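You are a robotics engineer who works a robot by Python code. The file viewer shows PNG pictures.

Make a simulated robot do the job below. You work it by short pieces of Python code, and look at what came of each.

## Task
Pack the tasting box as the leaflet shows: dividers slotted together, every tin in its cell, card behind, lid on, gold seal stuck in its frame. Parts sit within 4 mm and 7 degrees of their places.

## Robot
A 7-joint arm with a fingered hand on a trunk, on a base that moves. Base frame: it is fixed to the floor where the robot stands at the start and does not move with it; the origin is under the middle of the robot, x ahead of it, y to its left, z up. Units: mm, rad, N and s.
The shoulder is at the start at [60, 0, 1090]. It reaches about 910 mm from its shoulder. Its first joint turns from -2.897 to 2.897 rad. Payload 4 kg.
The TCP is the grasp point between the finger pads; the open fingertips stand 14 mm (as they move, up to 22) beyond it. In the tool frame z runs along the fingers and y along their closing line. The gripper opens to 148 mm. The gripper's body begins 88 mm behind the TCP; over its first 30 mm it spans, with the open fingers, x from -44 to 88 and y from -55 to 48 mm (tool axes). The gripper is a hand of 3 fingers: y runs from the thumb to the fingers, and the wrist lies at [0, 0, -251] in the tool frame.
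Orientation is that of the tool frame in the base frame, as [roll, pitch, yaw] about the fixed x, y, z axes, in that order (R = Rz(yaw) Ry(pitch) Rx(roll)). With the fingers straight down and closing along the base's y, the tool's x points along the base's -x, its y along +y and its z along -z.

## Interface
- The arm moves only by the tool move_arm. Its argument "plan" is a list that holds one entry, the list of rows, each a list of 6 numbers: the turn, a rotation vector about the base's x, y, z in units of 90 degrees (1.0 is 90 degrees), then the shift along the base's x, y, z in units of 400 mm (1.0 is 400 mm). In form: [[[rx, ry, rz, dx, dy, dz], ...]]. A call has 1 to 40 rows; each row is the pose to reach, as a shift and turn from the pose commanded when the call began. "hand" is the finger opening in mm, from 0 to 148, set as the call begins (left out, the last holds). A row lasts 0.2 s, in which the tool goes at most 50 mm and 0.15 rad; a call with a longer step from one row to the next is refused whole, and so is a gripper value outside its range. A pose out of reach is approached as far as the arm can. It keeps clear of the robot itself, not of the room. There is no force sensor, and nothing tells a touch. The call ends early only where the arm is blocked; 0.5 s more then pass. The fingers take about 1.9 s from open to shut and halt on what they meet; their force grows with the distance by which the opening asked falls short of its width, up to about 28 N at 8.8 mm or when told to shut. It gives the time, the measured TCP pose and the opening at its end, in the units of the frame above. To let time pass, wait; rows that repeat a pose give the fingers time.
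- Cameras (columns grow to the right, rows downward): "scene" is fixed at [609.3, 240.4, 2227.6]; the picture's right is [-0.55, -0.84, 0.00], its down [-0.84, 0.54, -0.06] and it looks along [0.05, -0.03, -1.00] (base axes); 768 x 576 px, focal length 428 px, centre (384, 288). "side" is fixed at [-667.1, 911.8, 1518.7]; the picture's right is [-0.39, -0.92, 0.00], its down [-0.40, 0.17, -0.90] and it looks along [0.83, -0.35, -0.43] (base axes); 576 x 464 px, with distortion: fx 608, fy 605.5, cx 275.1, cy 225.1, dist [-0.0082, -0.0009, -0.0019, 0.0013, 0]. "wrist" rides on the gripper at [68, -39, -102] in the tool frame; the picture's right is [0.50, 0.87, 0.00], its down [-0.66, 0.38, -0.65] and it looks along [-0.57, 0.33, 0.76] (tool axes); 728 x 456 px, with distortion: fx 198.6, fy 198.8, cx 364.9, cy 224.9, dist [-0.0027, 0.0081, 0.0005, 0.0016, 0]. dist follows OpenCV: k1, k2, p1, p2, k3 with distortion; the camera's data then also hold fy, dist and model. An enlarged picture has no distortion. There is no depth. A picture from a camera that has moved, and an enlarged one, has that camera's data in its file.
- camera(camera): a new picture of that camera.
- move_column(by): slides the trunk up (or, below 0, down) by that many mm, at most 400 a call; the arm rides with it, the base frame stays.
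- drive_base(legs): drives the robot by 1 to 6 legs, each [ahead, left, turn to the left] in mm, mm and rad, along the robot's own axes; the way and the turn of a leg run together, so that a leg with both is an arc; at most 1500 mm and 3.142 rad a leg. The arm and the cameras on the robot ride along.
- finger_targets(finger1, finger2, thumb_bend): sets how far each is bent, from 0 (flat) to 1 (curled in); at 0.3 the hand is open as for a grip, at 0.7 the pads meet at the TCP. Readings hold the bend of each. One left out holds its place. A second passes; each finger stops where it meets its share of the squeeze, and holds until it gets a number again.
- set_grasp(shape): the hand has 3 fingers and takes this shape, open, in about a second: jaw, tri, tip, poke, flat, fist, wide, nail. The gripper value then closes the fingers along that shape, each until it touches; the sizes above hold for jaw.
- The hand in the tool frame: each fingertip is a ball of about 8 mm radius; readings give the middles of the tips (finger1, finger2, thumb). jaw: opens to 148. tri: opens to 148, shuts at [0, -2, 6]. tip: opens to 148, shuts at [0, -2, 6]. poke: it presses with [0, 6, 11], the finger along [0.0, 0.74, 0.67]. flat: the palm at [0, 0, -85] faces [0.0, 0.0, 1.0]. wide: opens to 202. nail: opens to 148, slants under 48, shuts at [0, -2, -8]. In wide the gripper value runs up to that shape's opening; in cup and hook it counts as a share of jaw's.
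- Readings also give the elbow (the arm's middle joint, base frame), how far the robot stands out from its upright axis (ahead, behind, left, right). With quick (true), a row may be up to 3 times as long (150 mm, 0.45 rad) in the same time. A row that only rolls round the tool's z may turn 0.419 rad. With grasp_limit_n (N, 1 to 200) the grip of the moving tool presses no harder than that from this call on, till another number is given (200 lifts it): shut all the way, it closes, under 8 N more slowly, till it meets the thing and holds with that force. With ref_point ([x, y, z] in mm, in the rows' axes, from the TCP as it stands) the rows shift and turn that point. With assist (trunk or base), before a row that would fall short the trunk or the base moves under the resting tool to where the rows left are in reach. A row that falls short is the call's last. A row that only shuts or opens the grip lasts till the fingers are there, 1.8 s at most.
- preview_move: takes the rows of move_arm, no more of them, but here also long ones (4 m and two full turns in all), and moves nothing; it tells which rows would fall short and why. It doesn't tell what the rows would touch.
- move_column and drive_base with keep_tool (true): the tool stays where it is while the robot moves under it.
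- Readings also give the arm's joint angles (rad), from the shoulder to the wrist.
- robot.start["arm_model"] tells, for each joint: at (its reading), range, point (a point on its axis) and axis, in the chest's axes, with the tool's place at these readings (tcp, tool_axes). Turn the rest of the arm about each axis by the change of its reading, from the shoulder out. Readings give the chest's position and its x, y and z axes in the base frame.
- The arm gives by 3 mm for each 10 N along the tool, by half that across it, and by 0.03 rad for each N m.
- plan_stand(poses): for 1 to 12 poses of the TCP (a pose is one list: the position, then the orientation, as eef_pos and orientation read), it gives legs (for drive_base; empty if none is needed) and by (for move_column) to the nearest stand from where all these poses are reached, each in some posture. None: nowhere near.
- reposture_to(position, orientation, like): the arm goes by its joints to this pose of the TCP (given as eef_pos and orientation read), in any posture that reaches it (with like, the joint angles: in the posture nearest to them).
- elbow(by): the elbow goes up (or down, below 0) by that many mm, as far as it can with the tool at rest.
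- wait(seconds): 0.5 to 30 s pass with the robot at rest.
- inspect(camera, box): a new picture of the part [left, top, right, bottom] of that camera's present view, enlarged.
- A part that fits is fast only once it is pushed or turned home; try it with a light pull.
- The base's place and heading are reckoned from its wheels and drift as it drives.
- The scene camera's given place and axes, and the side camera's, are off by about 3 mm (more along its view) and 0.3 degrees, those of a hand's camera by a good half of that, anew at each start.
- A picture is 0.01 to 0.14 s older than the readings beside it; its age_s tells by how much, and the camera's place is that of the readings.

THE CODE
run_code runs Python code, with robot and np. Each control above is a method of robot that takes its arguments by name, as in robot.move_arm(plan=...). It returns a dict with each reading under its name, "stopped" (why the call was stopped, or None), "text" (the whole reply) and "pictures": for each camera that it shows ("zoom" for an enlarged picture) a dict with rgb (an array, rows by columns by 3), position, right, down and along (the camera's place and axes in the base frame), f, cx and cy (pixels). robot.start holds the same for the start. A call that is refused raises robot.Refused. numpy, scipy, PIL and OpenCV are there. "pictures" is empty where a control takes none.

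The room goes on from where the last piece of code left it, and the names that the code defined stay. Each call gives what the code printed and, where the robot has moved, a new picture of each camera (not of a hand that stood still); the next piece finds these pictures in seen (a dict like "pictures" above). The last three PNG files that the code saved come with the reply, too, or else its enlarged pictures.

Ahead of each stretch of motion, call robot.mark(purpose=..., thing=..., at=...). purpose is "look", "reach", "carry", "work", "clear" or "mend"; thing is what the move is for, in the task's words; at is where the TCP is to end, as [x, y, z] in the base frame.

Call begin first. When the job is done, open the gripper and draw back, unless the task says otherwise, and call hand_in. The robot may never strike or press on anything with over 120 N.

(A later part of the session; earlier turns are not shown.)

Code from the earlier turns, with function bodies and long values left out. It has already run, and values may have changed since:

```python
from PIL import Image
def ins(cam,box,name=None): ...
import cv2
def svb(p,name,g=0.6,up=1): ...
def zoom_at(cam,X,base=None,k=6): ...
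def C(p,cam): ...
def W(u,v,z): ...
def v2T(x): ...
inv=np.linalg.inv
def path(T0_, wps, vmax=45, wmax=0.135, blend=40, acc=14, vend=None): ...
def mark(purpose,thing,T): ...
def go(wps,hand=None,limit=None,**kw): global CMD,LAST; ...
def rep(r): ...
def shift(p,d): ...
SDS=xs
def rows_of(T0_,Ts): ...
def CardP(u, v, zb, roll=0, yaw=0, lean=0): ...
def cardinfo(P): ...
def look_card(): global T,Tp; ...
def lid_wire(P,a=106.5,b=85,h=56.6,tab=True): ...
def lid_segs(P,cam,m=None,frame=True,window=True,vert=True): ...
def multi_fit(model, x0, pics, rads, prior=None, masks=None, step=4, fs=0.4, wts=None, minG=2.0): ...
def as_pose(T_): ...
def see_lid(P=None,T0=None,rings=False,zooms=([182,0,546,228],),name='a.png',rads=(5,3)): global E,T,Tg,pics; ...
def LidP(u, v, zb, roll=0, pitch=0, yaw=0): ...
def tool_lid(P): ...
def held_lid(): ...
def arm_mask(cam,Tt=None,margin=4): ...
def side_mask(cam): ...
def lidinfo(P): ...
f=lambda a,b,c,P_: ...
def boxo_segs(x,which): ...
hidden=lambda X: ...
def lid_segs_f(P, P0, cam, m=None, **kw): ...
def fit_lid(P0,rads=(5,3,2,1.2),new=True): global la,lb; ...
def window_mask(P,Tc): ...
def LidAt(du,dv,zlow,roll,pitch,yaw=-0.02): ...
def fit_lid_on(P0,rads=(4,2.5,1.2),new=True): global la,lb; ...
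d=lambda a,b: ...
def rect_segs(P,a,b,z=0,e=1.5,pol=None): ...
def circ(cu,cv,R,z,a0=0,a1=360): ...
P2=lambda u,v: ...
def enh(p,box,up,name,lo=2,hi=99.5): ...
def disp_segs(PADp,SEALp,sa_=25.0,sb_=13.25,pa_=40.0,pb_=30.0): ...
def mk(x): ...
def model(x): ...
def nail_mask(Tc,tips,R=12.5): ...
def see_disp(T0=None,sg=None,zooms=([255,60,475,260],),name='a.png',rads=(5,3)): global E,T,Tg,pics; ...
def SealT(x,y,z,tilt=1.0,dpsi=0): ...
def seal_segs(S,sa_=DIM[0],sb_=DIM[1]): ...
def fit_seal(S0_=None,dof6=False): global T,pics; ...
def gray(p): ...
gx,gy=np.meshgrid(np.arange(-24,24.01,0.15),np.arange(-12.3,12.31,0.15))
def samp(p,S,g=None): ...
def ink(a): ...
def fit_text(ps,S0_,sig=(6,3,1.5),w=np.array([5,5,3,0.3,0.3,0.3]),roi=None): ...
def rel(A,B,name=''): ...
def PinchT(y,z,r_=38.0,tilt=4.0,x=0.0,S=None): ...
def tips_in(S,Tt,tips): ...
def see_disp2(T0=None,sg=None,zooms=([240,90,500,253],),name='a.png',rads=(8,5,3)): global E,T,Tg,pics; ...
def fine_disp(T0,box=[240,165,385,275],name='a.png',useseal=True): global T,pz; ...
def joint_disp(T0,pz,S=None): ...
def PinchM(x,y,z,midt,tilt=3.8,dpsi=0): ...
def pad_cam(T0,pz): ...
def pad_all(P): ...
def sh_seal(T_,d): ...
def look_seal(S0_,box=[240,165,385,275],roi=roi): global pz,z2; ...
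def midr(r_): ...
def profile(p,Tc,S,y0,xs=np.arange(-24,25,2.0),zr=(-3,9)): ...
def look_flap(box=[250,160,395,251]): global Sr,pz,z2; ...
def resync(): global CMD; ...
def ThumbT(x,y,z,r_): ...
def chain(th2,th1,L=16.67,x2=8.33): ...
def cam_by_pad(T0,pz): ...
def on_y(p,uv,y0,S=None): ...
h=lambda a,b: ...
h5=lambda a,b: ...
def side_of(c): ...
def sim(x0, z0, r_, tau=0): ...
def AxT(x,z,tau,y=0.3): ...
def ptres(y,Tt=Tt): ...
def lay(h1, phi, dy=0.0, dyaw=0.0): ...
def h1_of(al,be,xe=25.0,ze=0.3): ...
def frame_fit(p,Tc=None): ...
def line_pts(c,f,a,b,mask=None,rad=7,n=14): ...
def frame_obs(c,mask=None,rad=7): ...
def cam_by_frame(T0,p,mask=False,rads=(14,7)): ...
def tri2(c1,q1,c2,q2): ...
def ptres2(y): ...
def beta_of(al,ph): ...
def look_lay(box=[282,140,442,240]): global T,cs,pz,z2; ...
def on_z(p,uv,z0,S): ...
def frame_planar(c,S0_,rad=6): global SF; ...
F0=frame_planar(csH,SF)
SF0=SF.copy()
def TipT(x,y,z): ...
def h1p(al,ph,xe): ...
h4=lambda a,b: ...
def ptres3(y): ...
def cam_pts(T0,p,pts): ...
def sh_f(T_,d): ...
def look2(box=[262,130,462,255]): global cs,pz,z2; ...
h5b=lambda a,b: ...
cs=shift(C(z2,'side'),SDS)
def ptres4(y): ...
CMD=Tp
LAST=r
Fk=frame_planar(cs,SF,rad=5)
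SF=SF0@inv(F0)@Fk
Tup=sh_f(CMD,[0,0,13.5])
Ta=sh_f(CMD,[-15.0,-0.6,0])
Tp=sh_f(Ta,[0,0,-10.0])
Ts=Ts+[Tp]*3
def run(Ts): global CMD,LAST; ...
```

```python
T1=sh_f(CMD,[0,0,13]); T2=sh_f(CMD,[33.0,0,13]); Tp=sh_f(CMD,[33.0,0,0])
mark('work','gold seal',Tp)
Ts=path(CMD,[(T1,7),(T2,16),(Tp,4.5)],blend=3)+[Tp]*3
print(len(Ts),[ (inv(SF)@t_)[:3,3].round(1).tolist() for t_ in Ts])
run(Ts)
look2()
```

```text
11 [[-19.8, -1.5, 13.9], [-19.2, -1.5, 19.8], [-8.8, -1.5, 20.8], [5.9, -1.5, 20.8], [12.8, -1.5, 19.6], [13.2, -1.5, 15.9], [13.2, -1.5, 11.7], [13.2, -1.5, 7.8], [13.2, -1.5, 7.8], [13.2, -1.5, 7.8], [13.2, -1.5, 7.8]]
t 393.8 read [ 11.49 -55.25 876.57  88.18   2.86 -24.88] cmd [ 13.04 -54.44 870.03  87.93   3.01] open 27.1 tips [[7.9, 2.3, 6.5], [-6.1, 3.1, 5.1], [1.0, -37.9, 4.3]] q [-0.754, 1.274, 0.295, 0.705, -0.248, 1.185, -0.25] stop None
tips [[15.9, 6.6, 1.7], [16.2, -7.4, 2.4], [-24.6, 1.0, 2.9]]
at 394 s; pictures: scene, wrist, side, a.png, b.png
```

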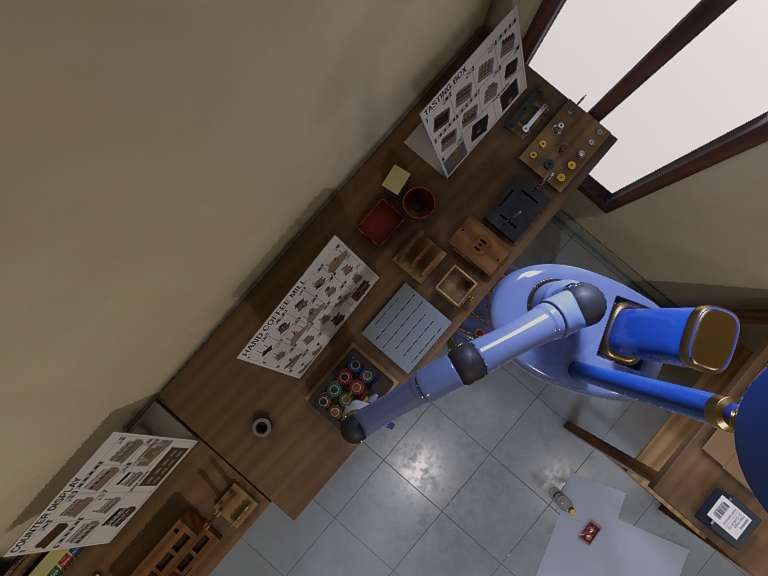

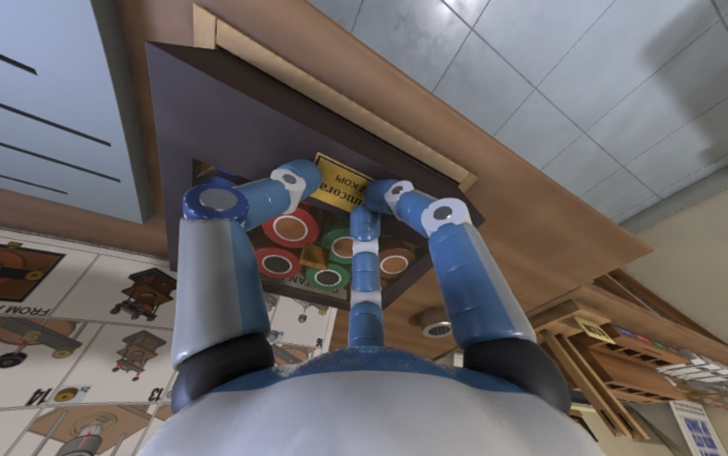

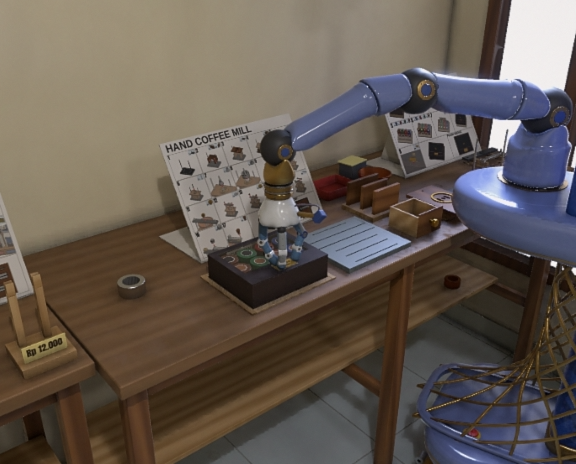

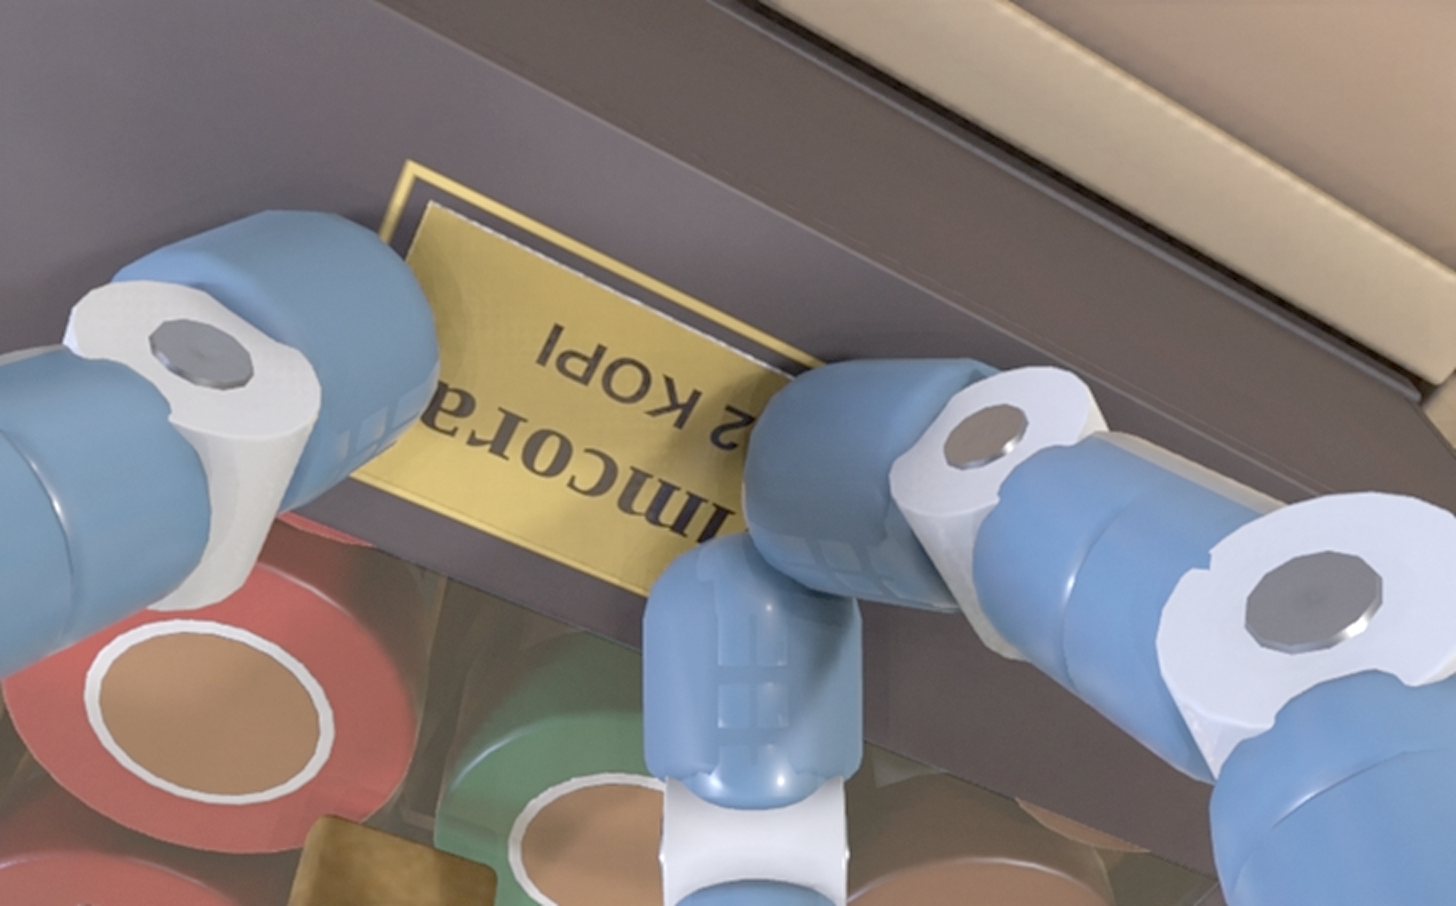

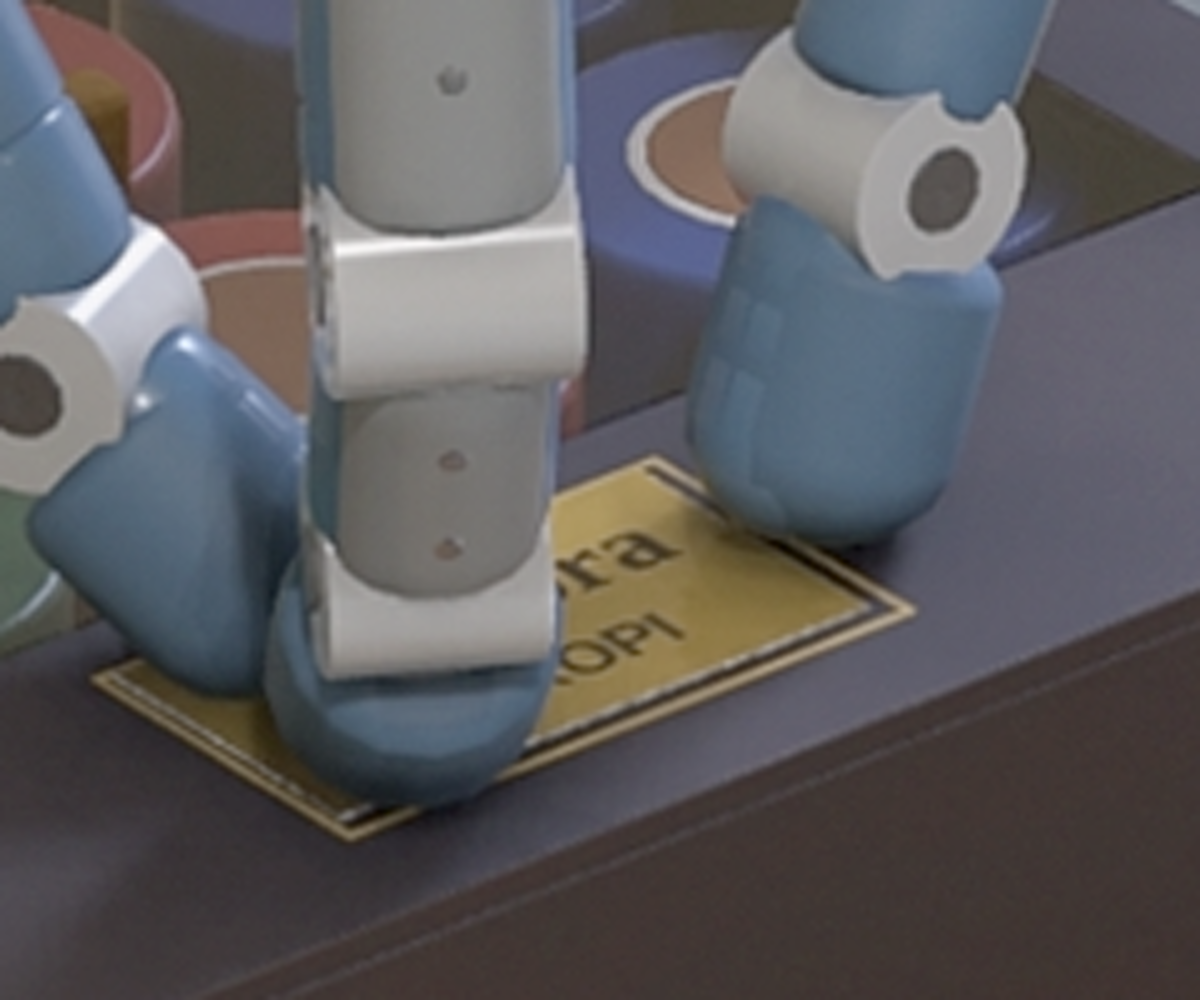

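```python
T1=sh_f(CMD,[0,0,14]); T2=sh_f(CMD,[-6,4,55])
mark('clear','gold seal',T2)
go([(T1,7),(T2,22)],blend=3)
look2([262,90,462,215])
Fk=frame_planar(cs,SF,rad=5); rel(F0,Fk,'frame now vs first')
```

```text
t 395.2 read [  6.2  -58.55 925.77  88.12   2.86 -24.93] cmd [  6.98 -58.36 925.03  87.93   3.01] open 30.4 tips [[9.1, 3.4, 7.4], [-6.1, 3.1, 5.1], [0.1, -42.4, 6.1]] q [-0.742, 1.152, 0.3, 0.798, -0.237, 1.213, -0.234] stop None
tips [[11.0, 11.8, 55.9], [10.2, -3.4, 57.4], [-35.1, 4.4, 55.9]]
Traceback (most recent call last):
  File "code282", line 6, in <module>
    Fk=frame_planar(cs,SF,rad=5); rel(F0,Fk,'frame now vs first')
  File "code257", line 6, in frame_planar
    X=np.array([o[0] for o in ob]); q=np.array([o[1] for o in ob]); n=np.array([o[2] for o in ob]); Xl=(np.c_[X,np.ones(len(X))]@inv(S).T)
                                                                                                        ~~~~~~~~~~~~~~~~~~~~~~~~^~~~~~~~~
ValueError: matmul: Input operand 1 has a mismatch in its core dimension 0, with gufunc signature (n?,k),(k,m?)->(n?,m?) (size 4 is different from 2)
at 395 s; pictures: scene, wrist, side, a.png, b.png
```

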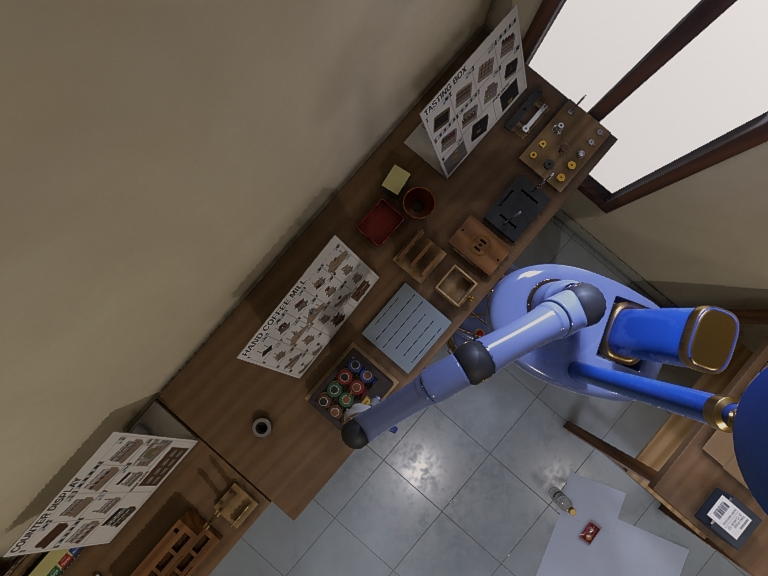

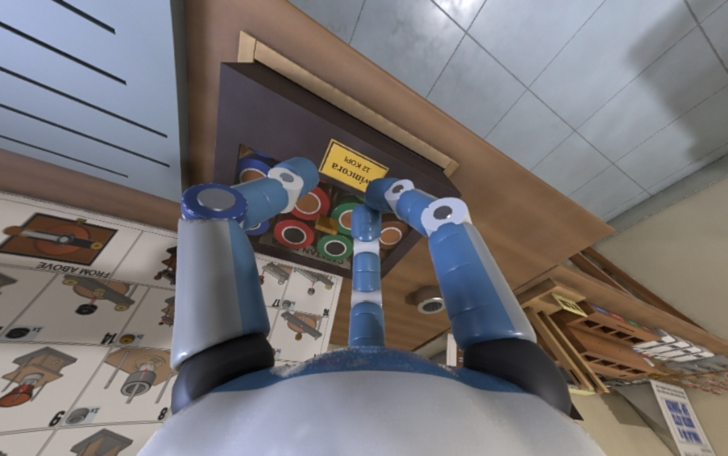

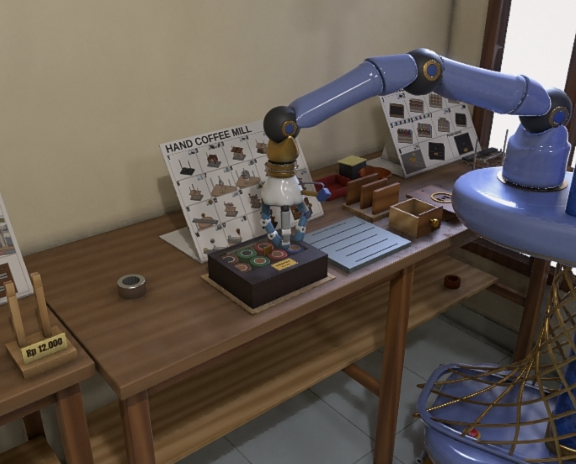

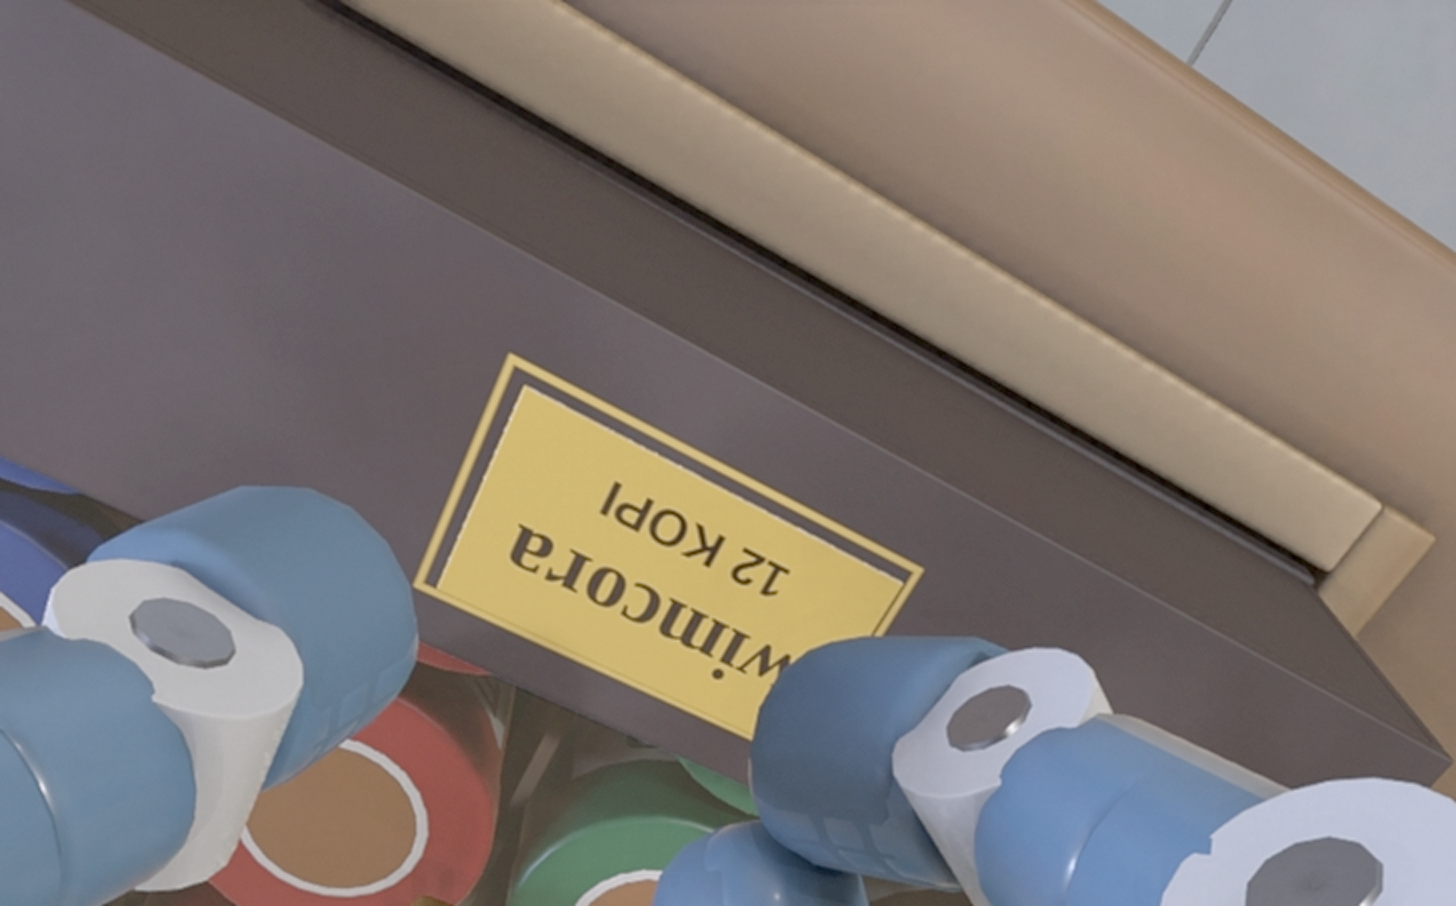

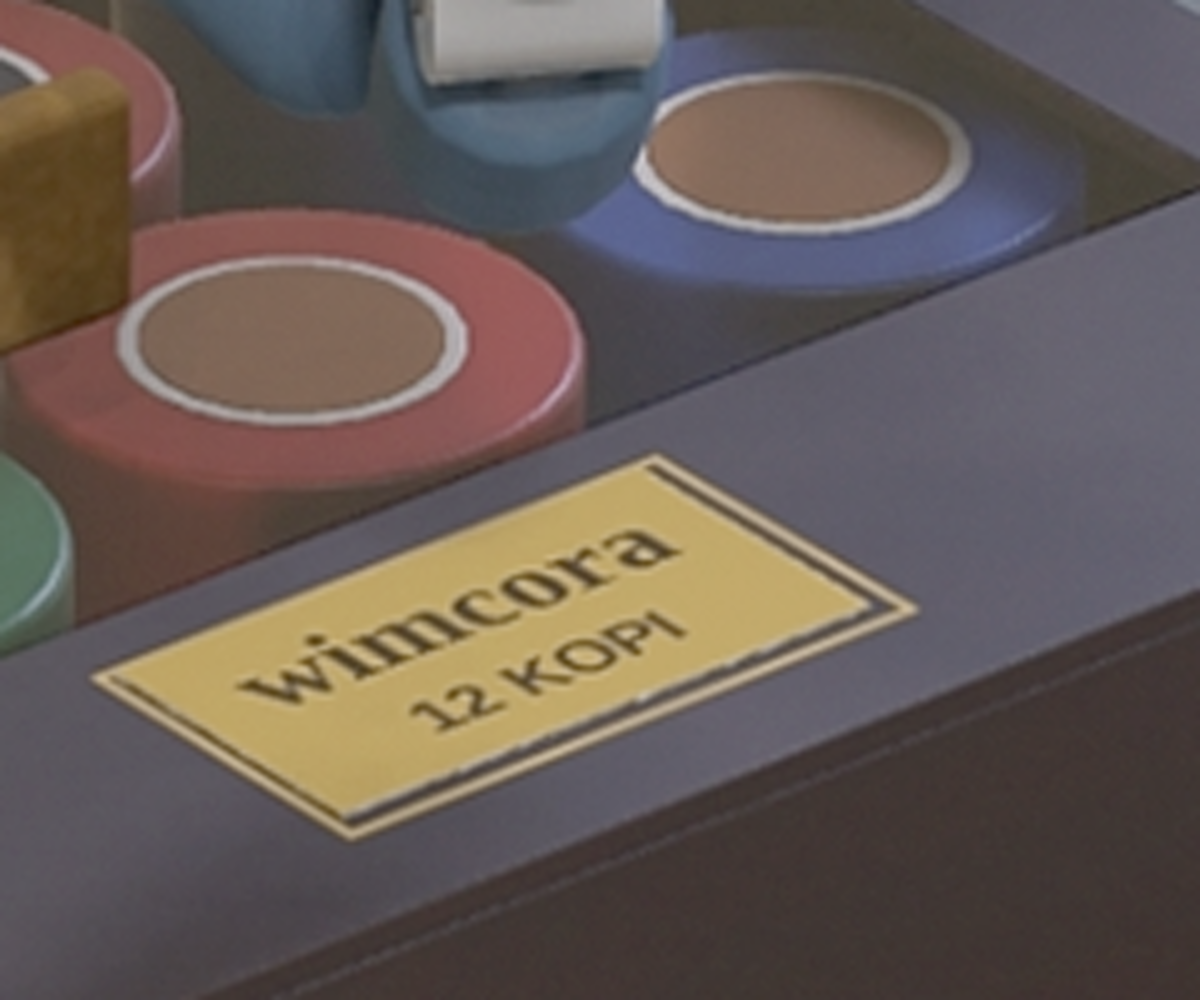

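```python
print(SF[:3,3], SF0[:3,3])
Fk=F0@inv(SF0)@SF
S_=fit_text([cs],Fk@v2T(np.r_[0.6,-0.6,0.6,0,0,0]),roi=(np.abs(gx)<22)&(np.abs(gy)<10),w=np.array([5,5,0.001,0.0001,0.0001,0.05]),sig=(8,5,4))
S_=S_[0] if isinstance(S_,tuple) else S_
rel(Fk,S_,'seal in frame')
pl=ins('scene',[412,5,540,101]); pl2=ins('scene',[412,80,540,176])
pb=ins('scene',[290,340,418,436])
svb(pl,'a.png',0.8,1); svb(pl2,'b.png',0.8,1); svb(pb,'c.png',0.7,1)
```

```text
[399.71 444.55 862.25] [400.25 444.41 862.25]
text rms 0.0333
seal in frame [ 0.58 -0.72  0.6 ] [-0.29  0.04 -0.25]
at 395 s; pictures: a.png, b.png, c.png
```

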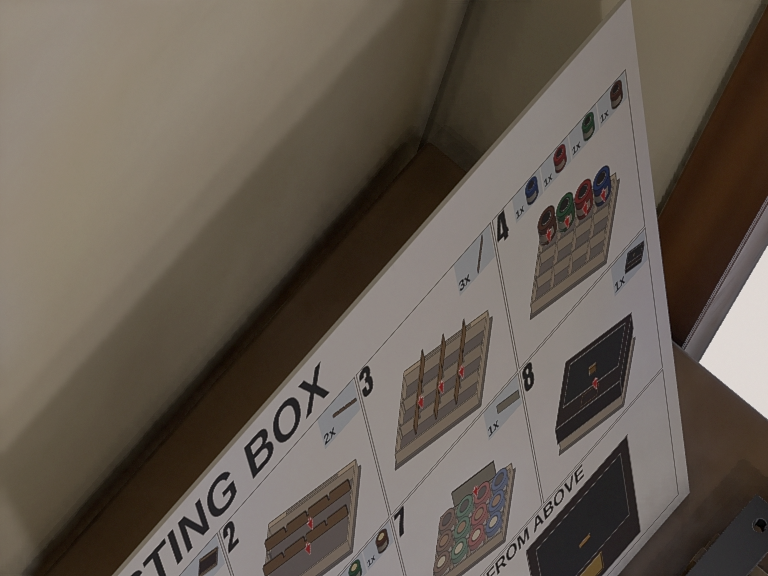

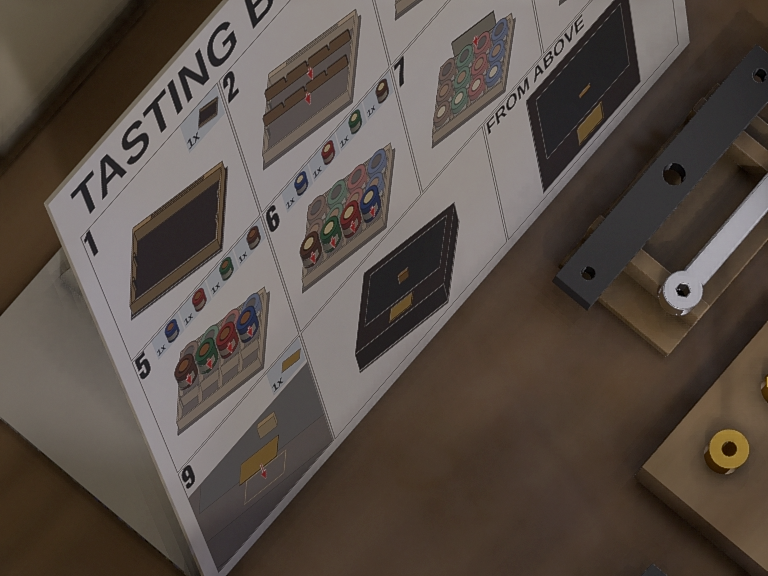

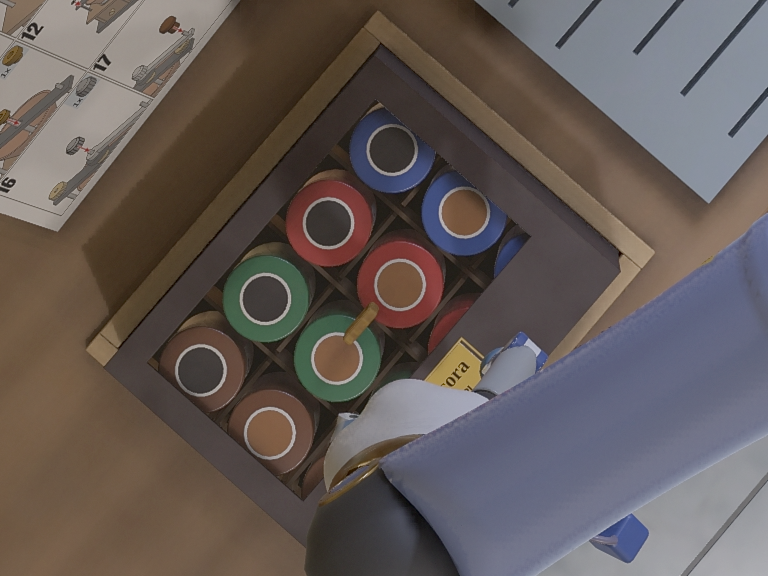

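```python
T2=sh_f(CMD,[-90,95,95])
pv=robot.preview_move(plan=[rows_of(CMD,[T2])]); print(pv['text'][:300])
mark('clear','tasting box',T2)
go([(sh_f(CMD,[-10,12,35]),30),(T2,40)],hand=130,blend=30)
pb=ins('scene',[290,340,418,436]); svb(pb,'a.png',0.7,1.5)
z2=zoom_at('side',W(0,0,840),shift(C(seen['side'],'side'),SDS),k=4); svb(z2,'b.png',0.7,2)
pw=ins('side',[0,230,230,415]); svb(pw,'c.png',0.8,2)
```

```text
every row is in reach
fingertips at the last pose, as now bent (base frame): [[333.0, 334.0, 1015.0], [347.0, 337.0, 1016.0], [350.0, 292.0, 1015.0]]
t 397.0 read [ -84.09 -154.78 1020.27   88.12    2.86  -24.93] cmd [ -82.98 -153.35 1020.08   87.93    3.01] open 127.8 tips [[63.2, 36.1, 5.8], [-64.2, 35.7, 6.3], [0.3, -72.7, 5.9]] q [-0.731, 0.637, 0.349, 1.487, -0.18, 1.042, -0.079] stop None
at 397 s; pictures: scene, wrist, side, a.png, b.png, c.png
```

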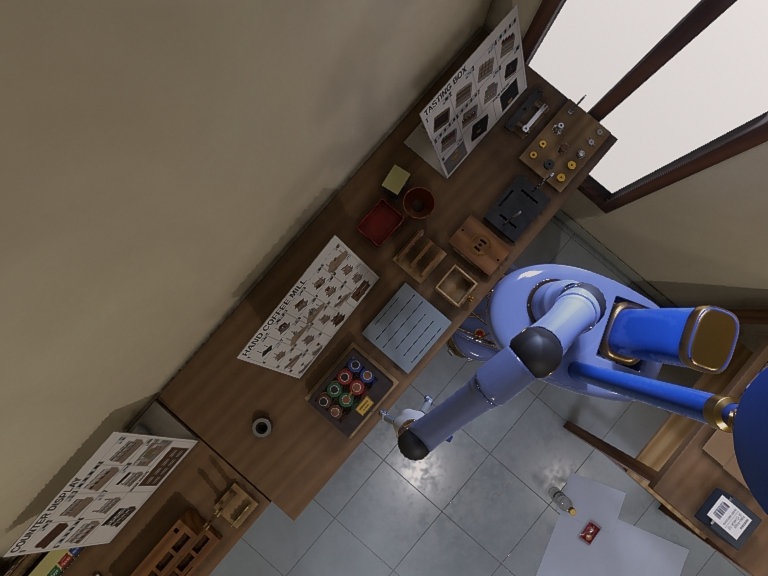

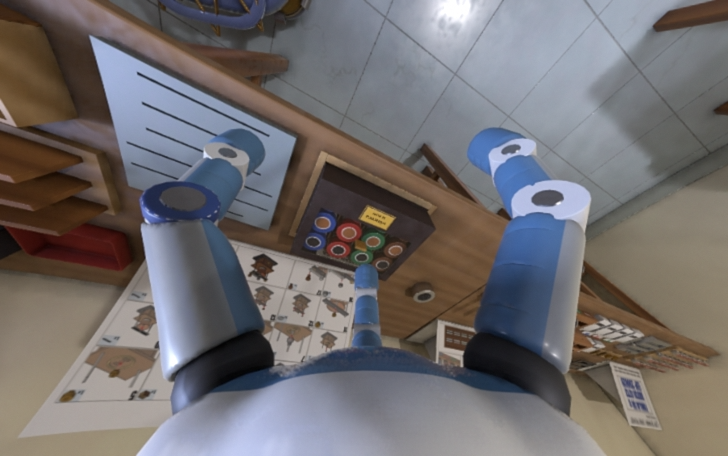

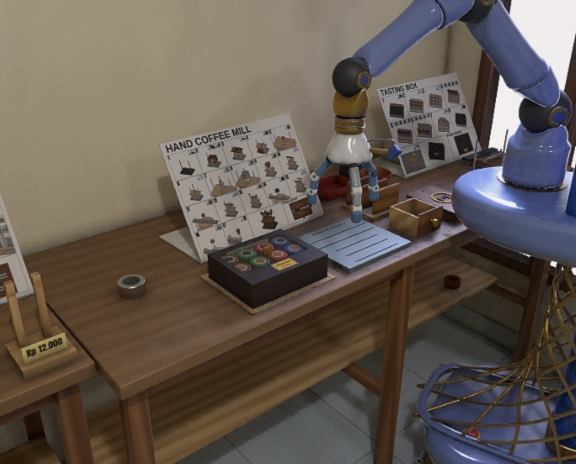

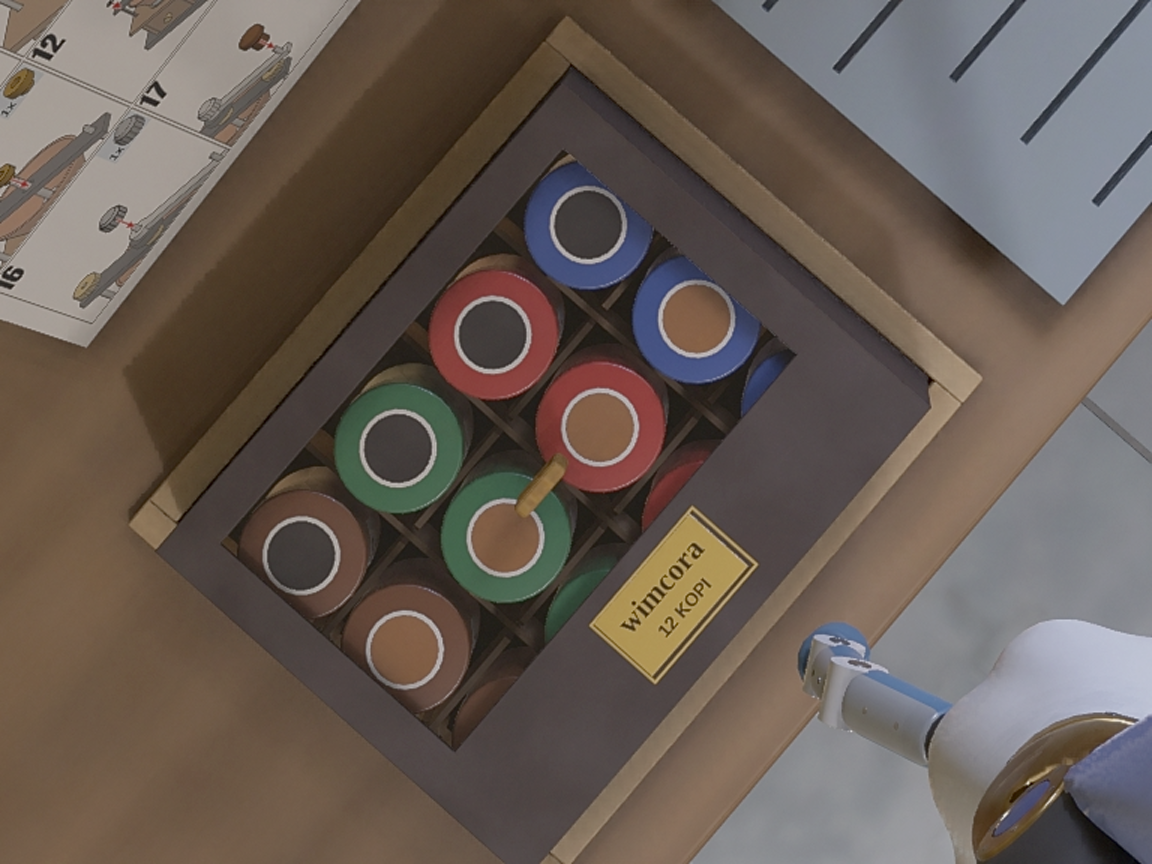

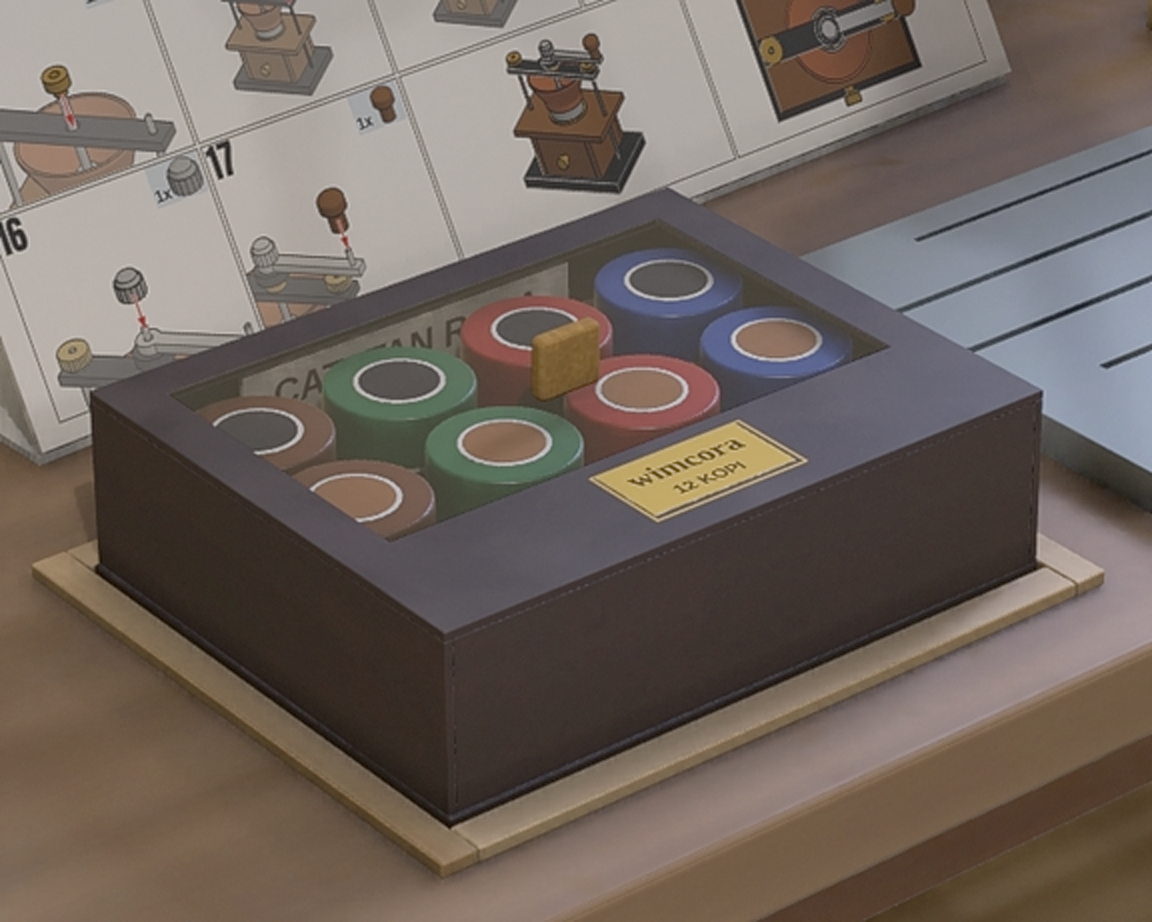

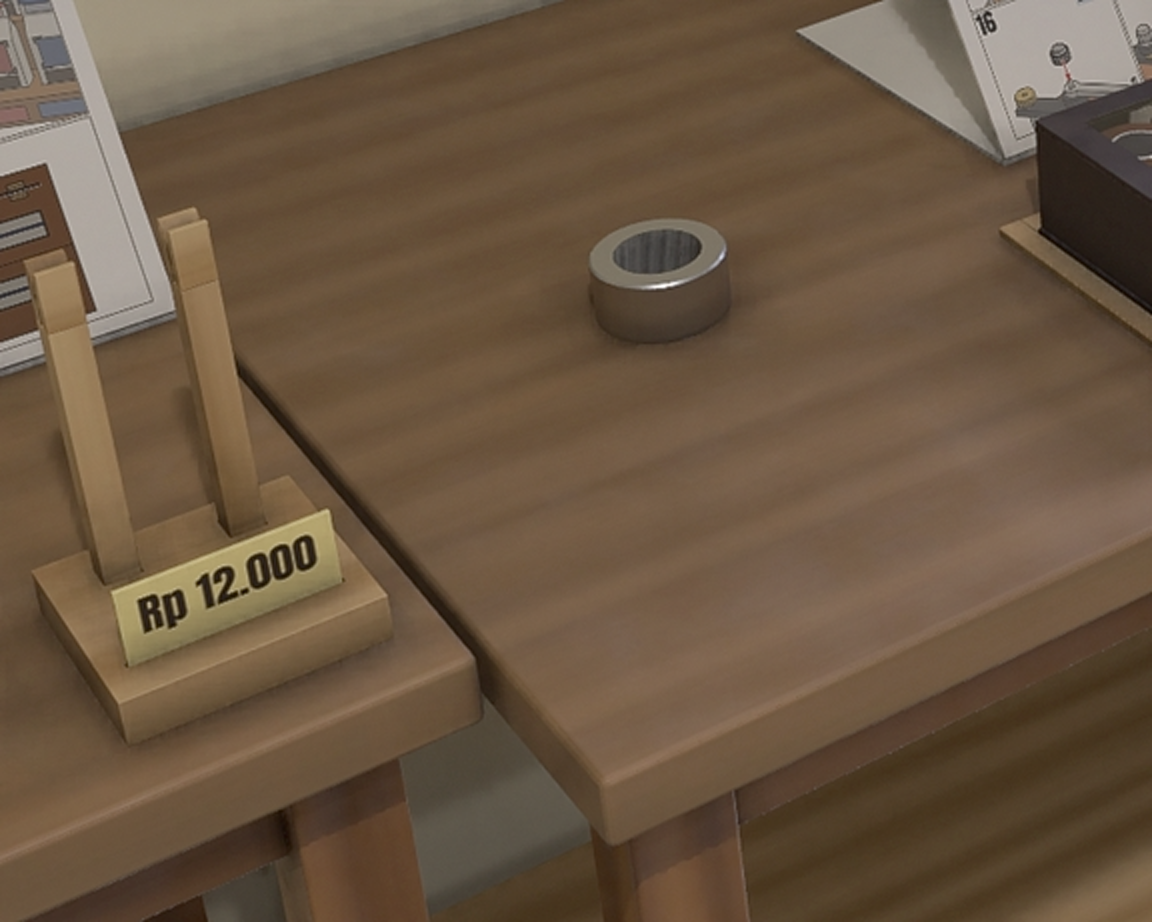

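```python
a0=robot.start['pictures']['scene']['rgb']; a1=robot.camera(camera='scene')['pictures']['scene']['rgb']
crop=lambda a:cv2.resize(np.ascontiguousarray(a[0:520,200:640]),None,fx=1.8,fy=1.8,interpolation=cv2.INTER_CUBIC)
im=np.hstack([crop(a0),crop(a1)]); im=(255*(im/255.)**0.7).astype(np.uint8); Image.fromarray(im).save('a.png')
pd_=ins('scene',[345,150,473,246]); svb(pd_,'b.png',0.7,1)
z2=zoom_at('side',(SF0@[0,0,10,1])[:3],shift(C(seen['side'],'side'),SDS)); cs=shift(C(z2,'side'),SDS)
S_=fit_text([cs],Fk@v2T(np.r_[0.6,-0.6,0.6,0,0,0]),w=np.array([5,5,0.001,0.0001,0.0001,0.05]),sig=(8,5,4)); _=rel(Fk,S_,'seal in frame'); _=rel(F0,Fk,'lid frame vs first')
```

```text
text rms 0.026
seal in frame [ 0.64 -0.7   0.61] [-0.03  0.02 -0.27]
lid frame vs first [0.28 0.48 0.  ] [-0.    0.   -0.19]
at 397 s; pictures: a.png, b.png
```

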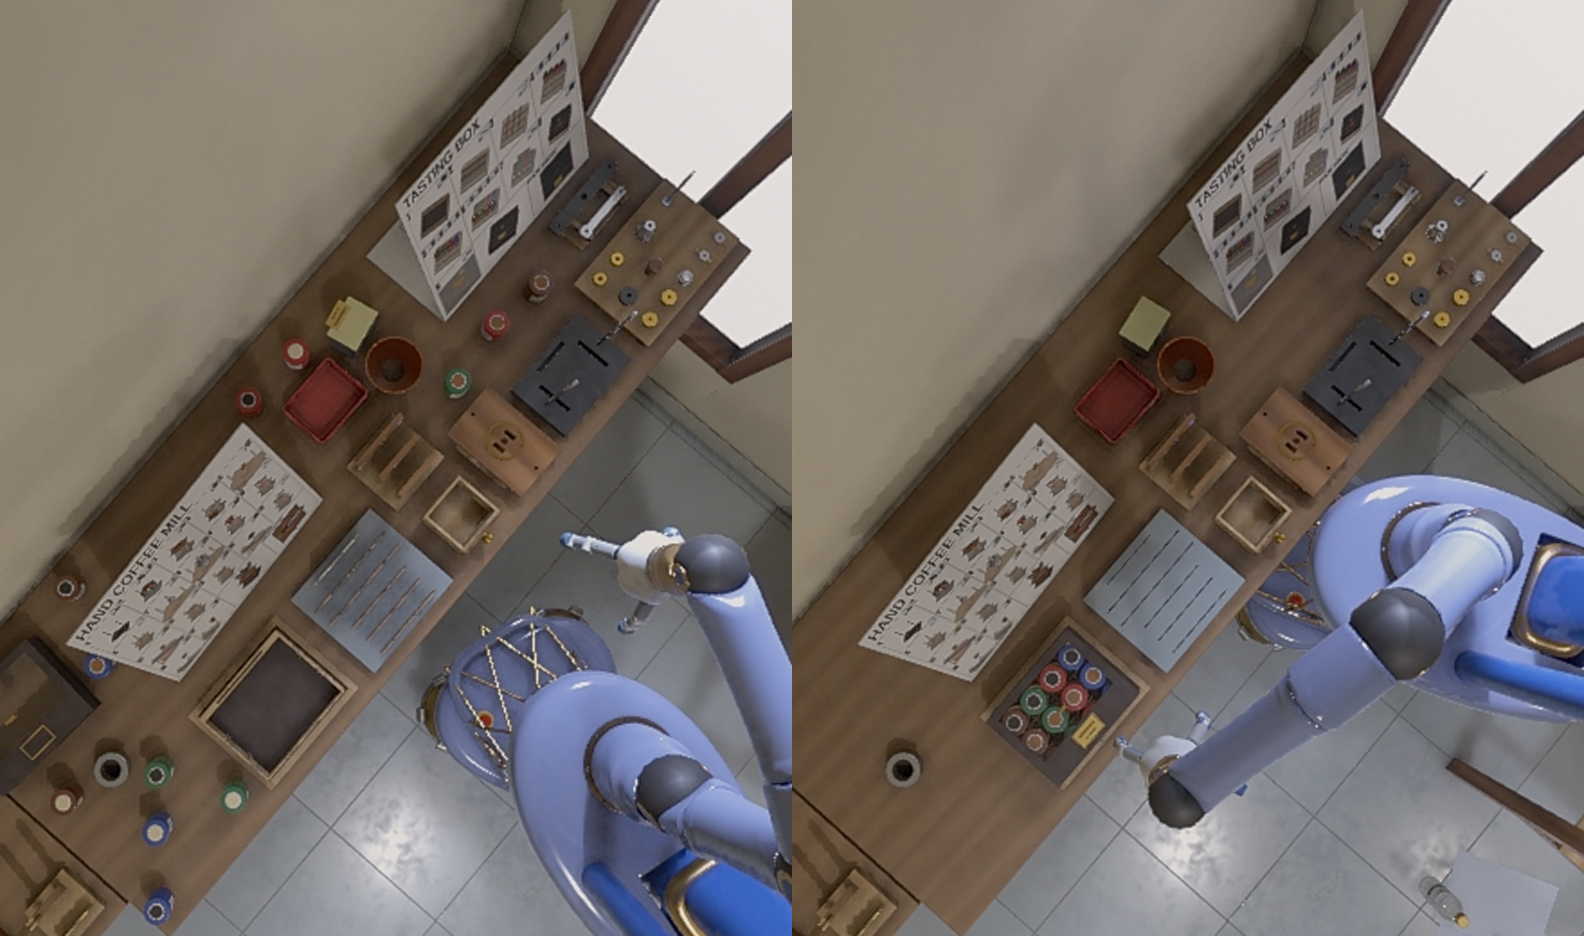

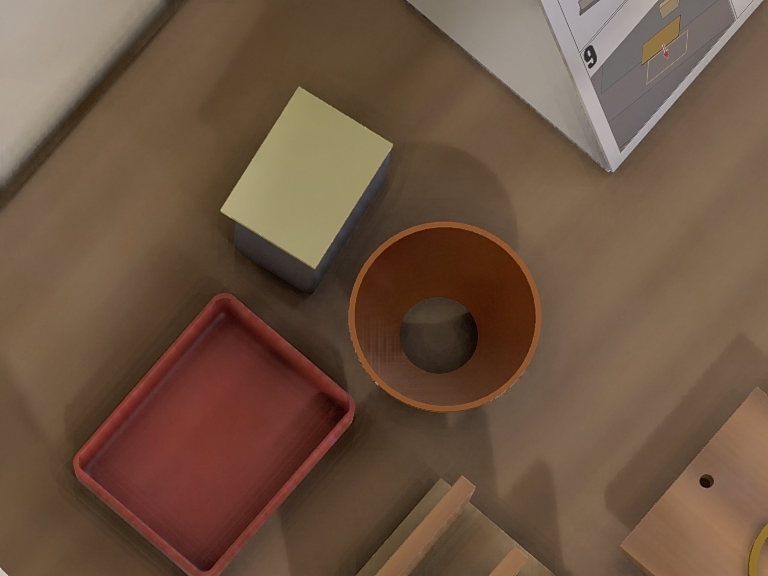

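Request:
hand_in()

```text
Handed in.
```

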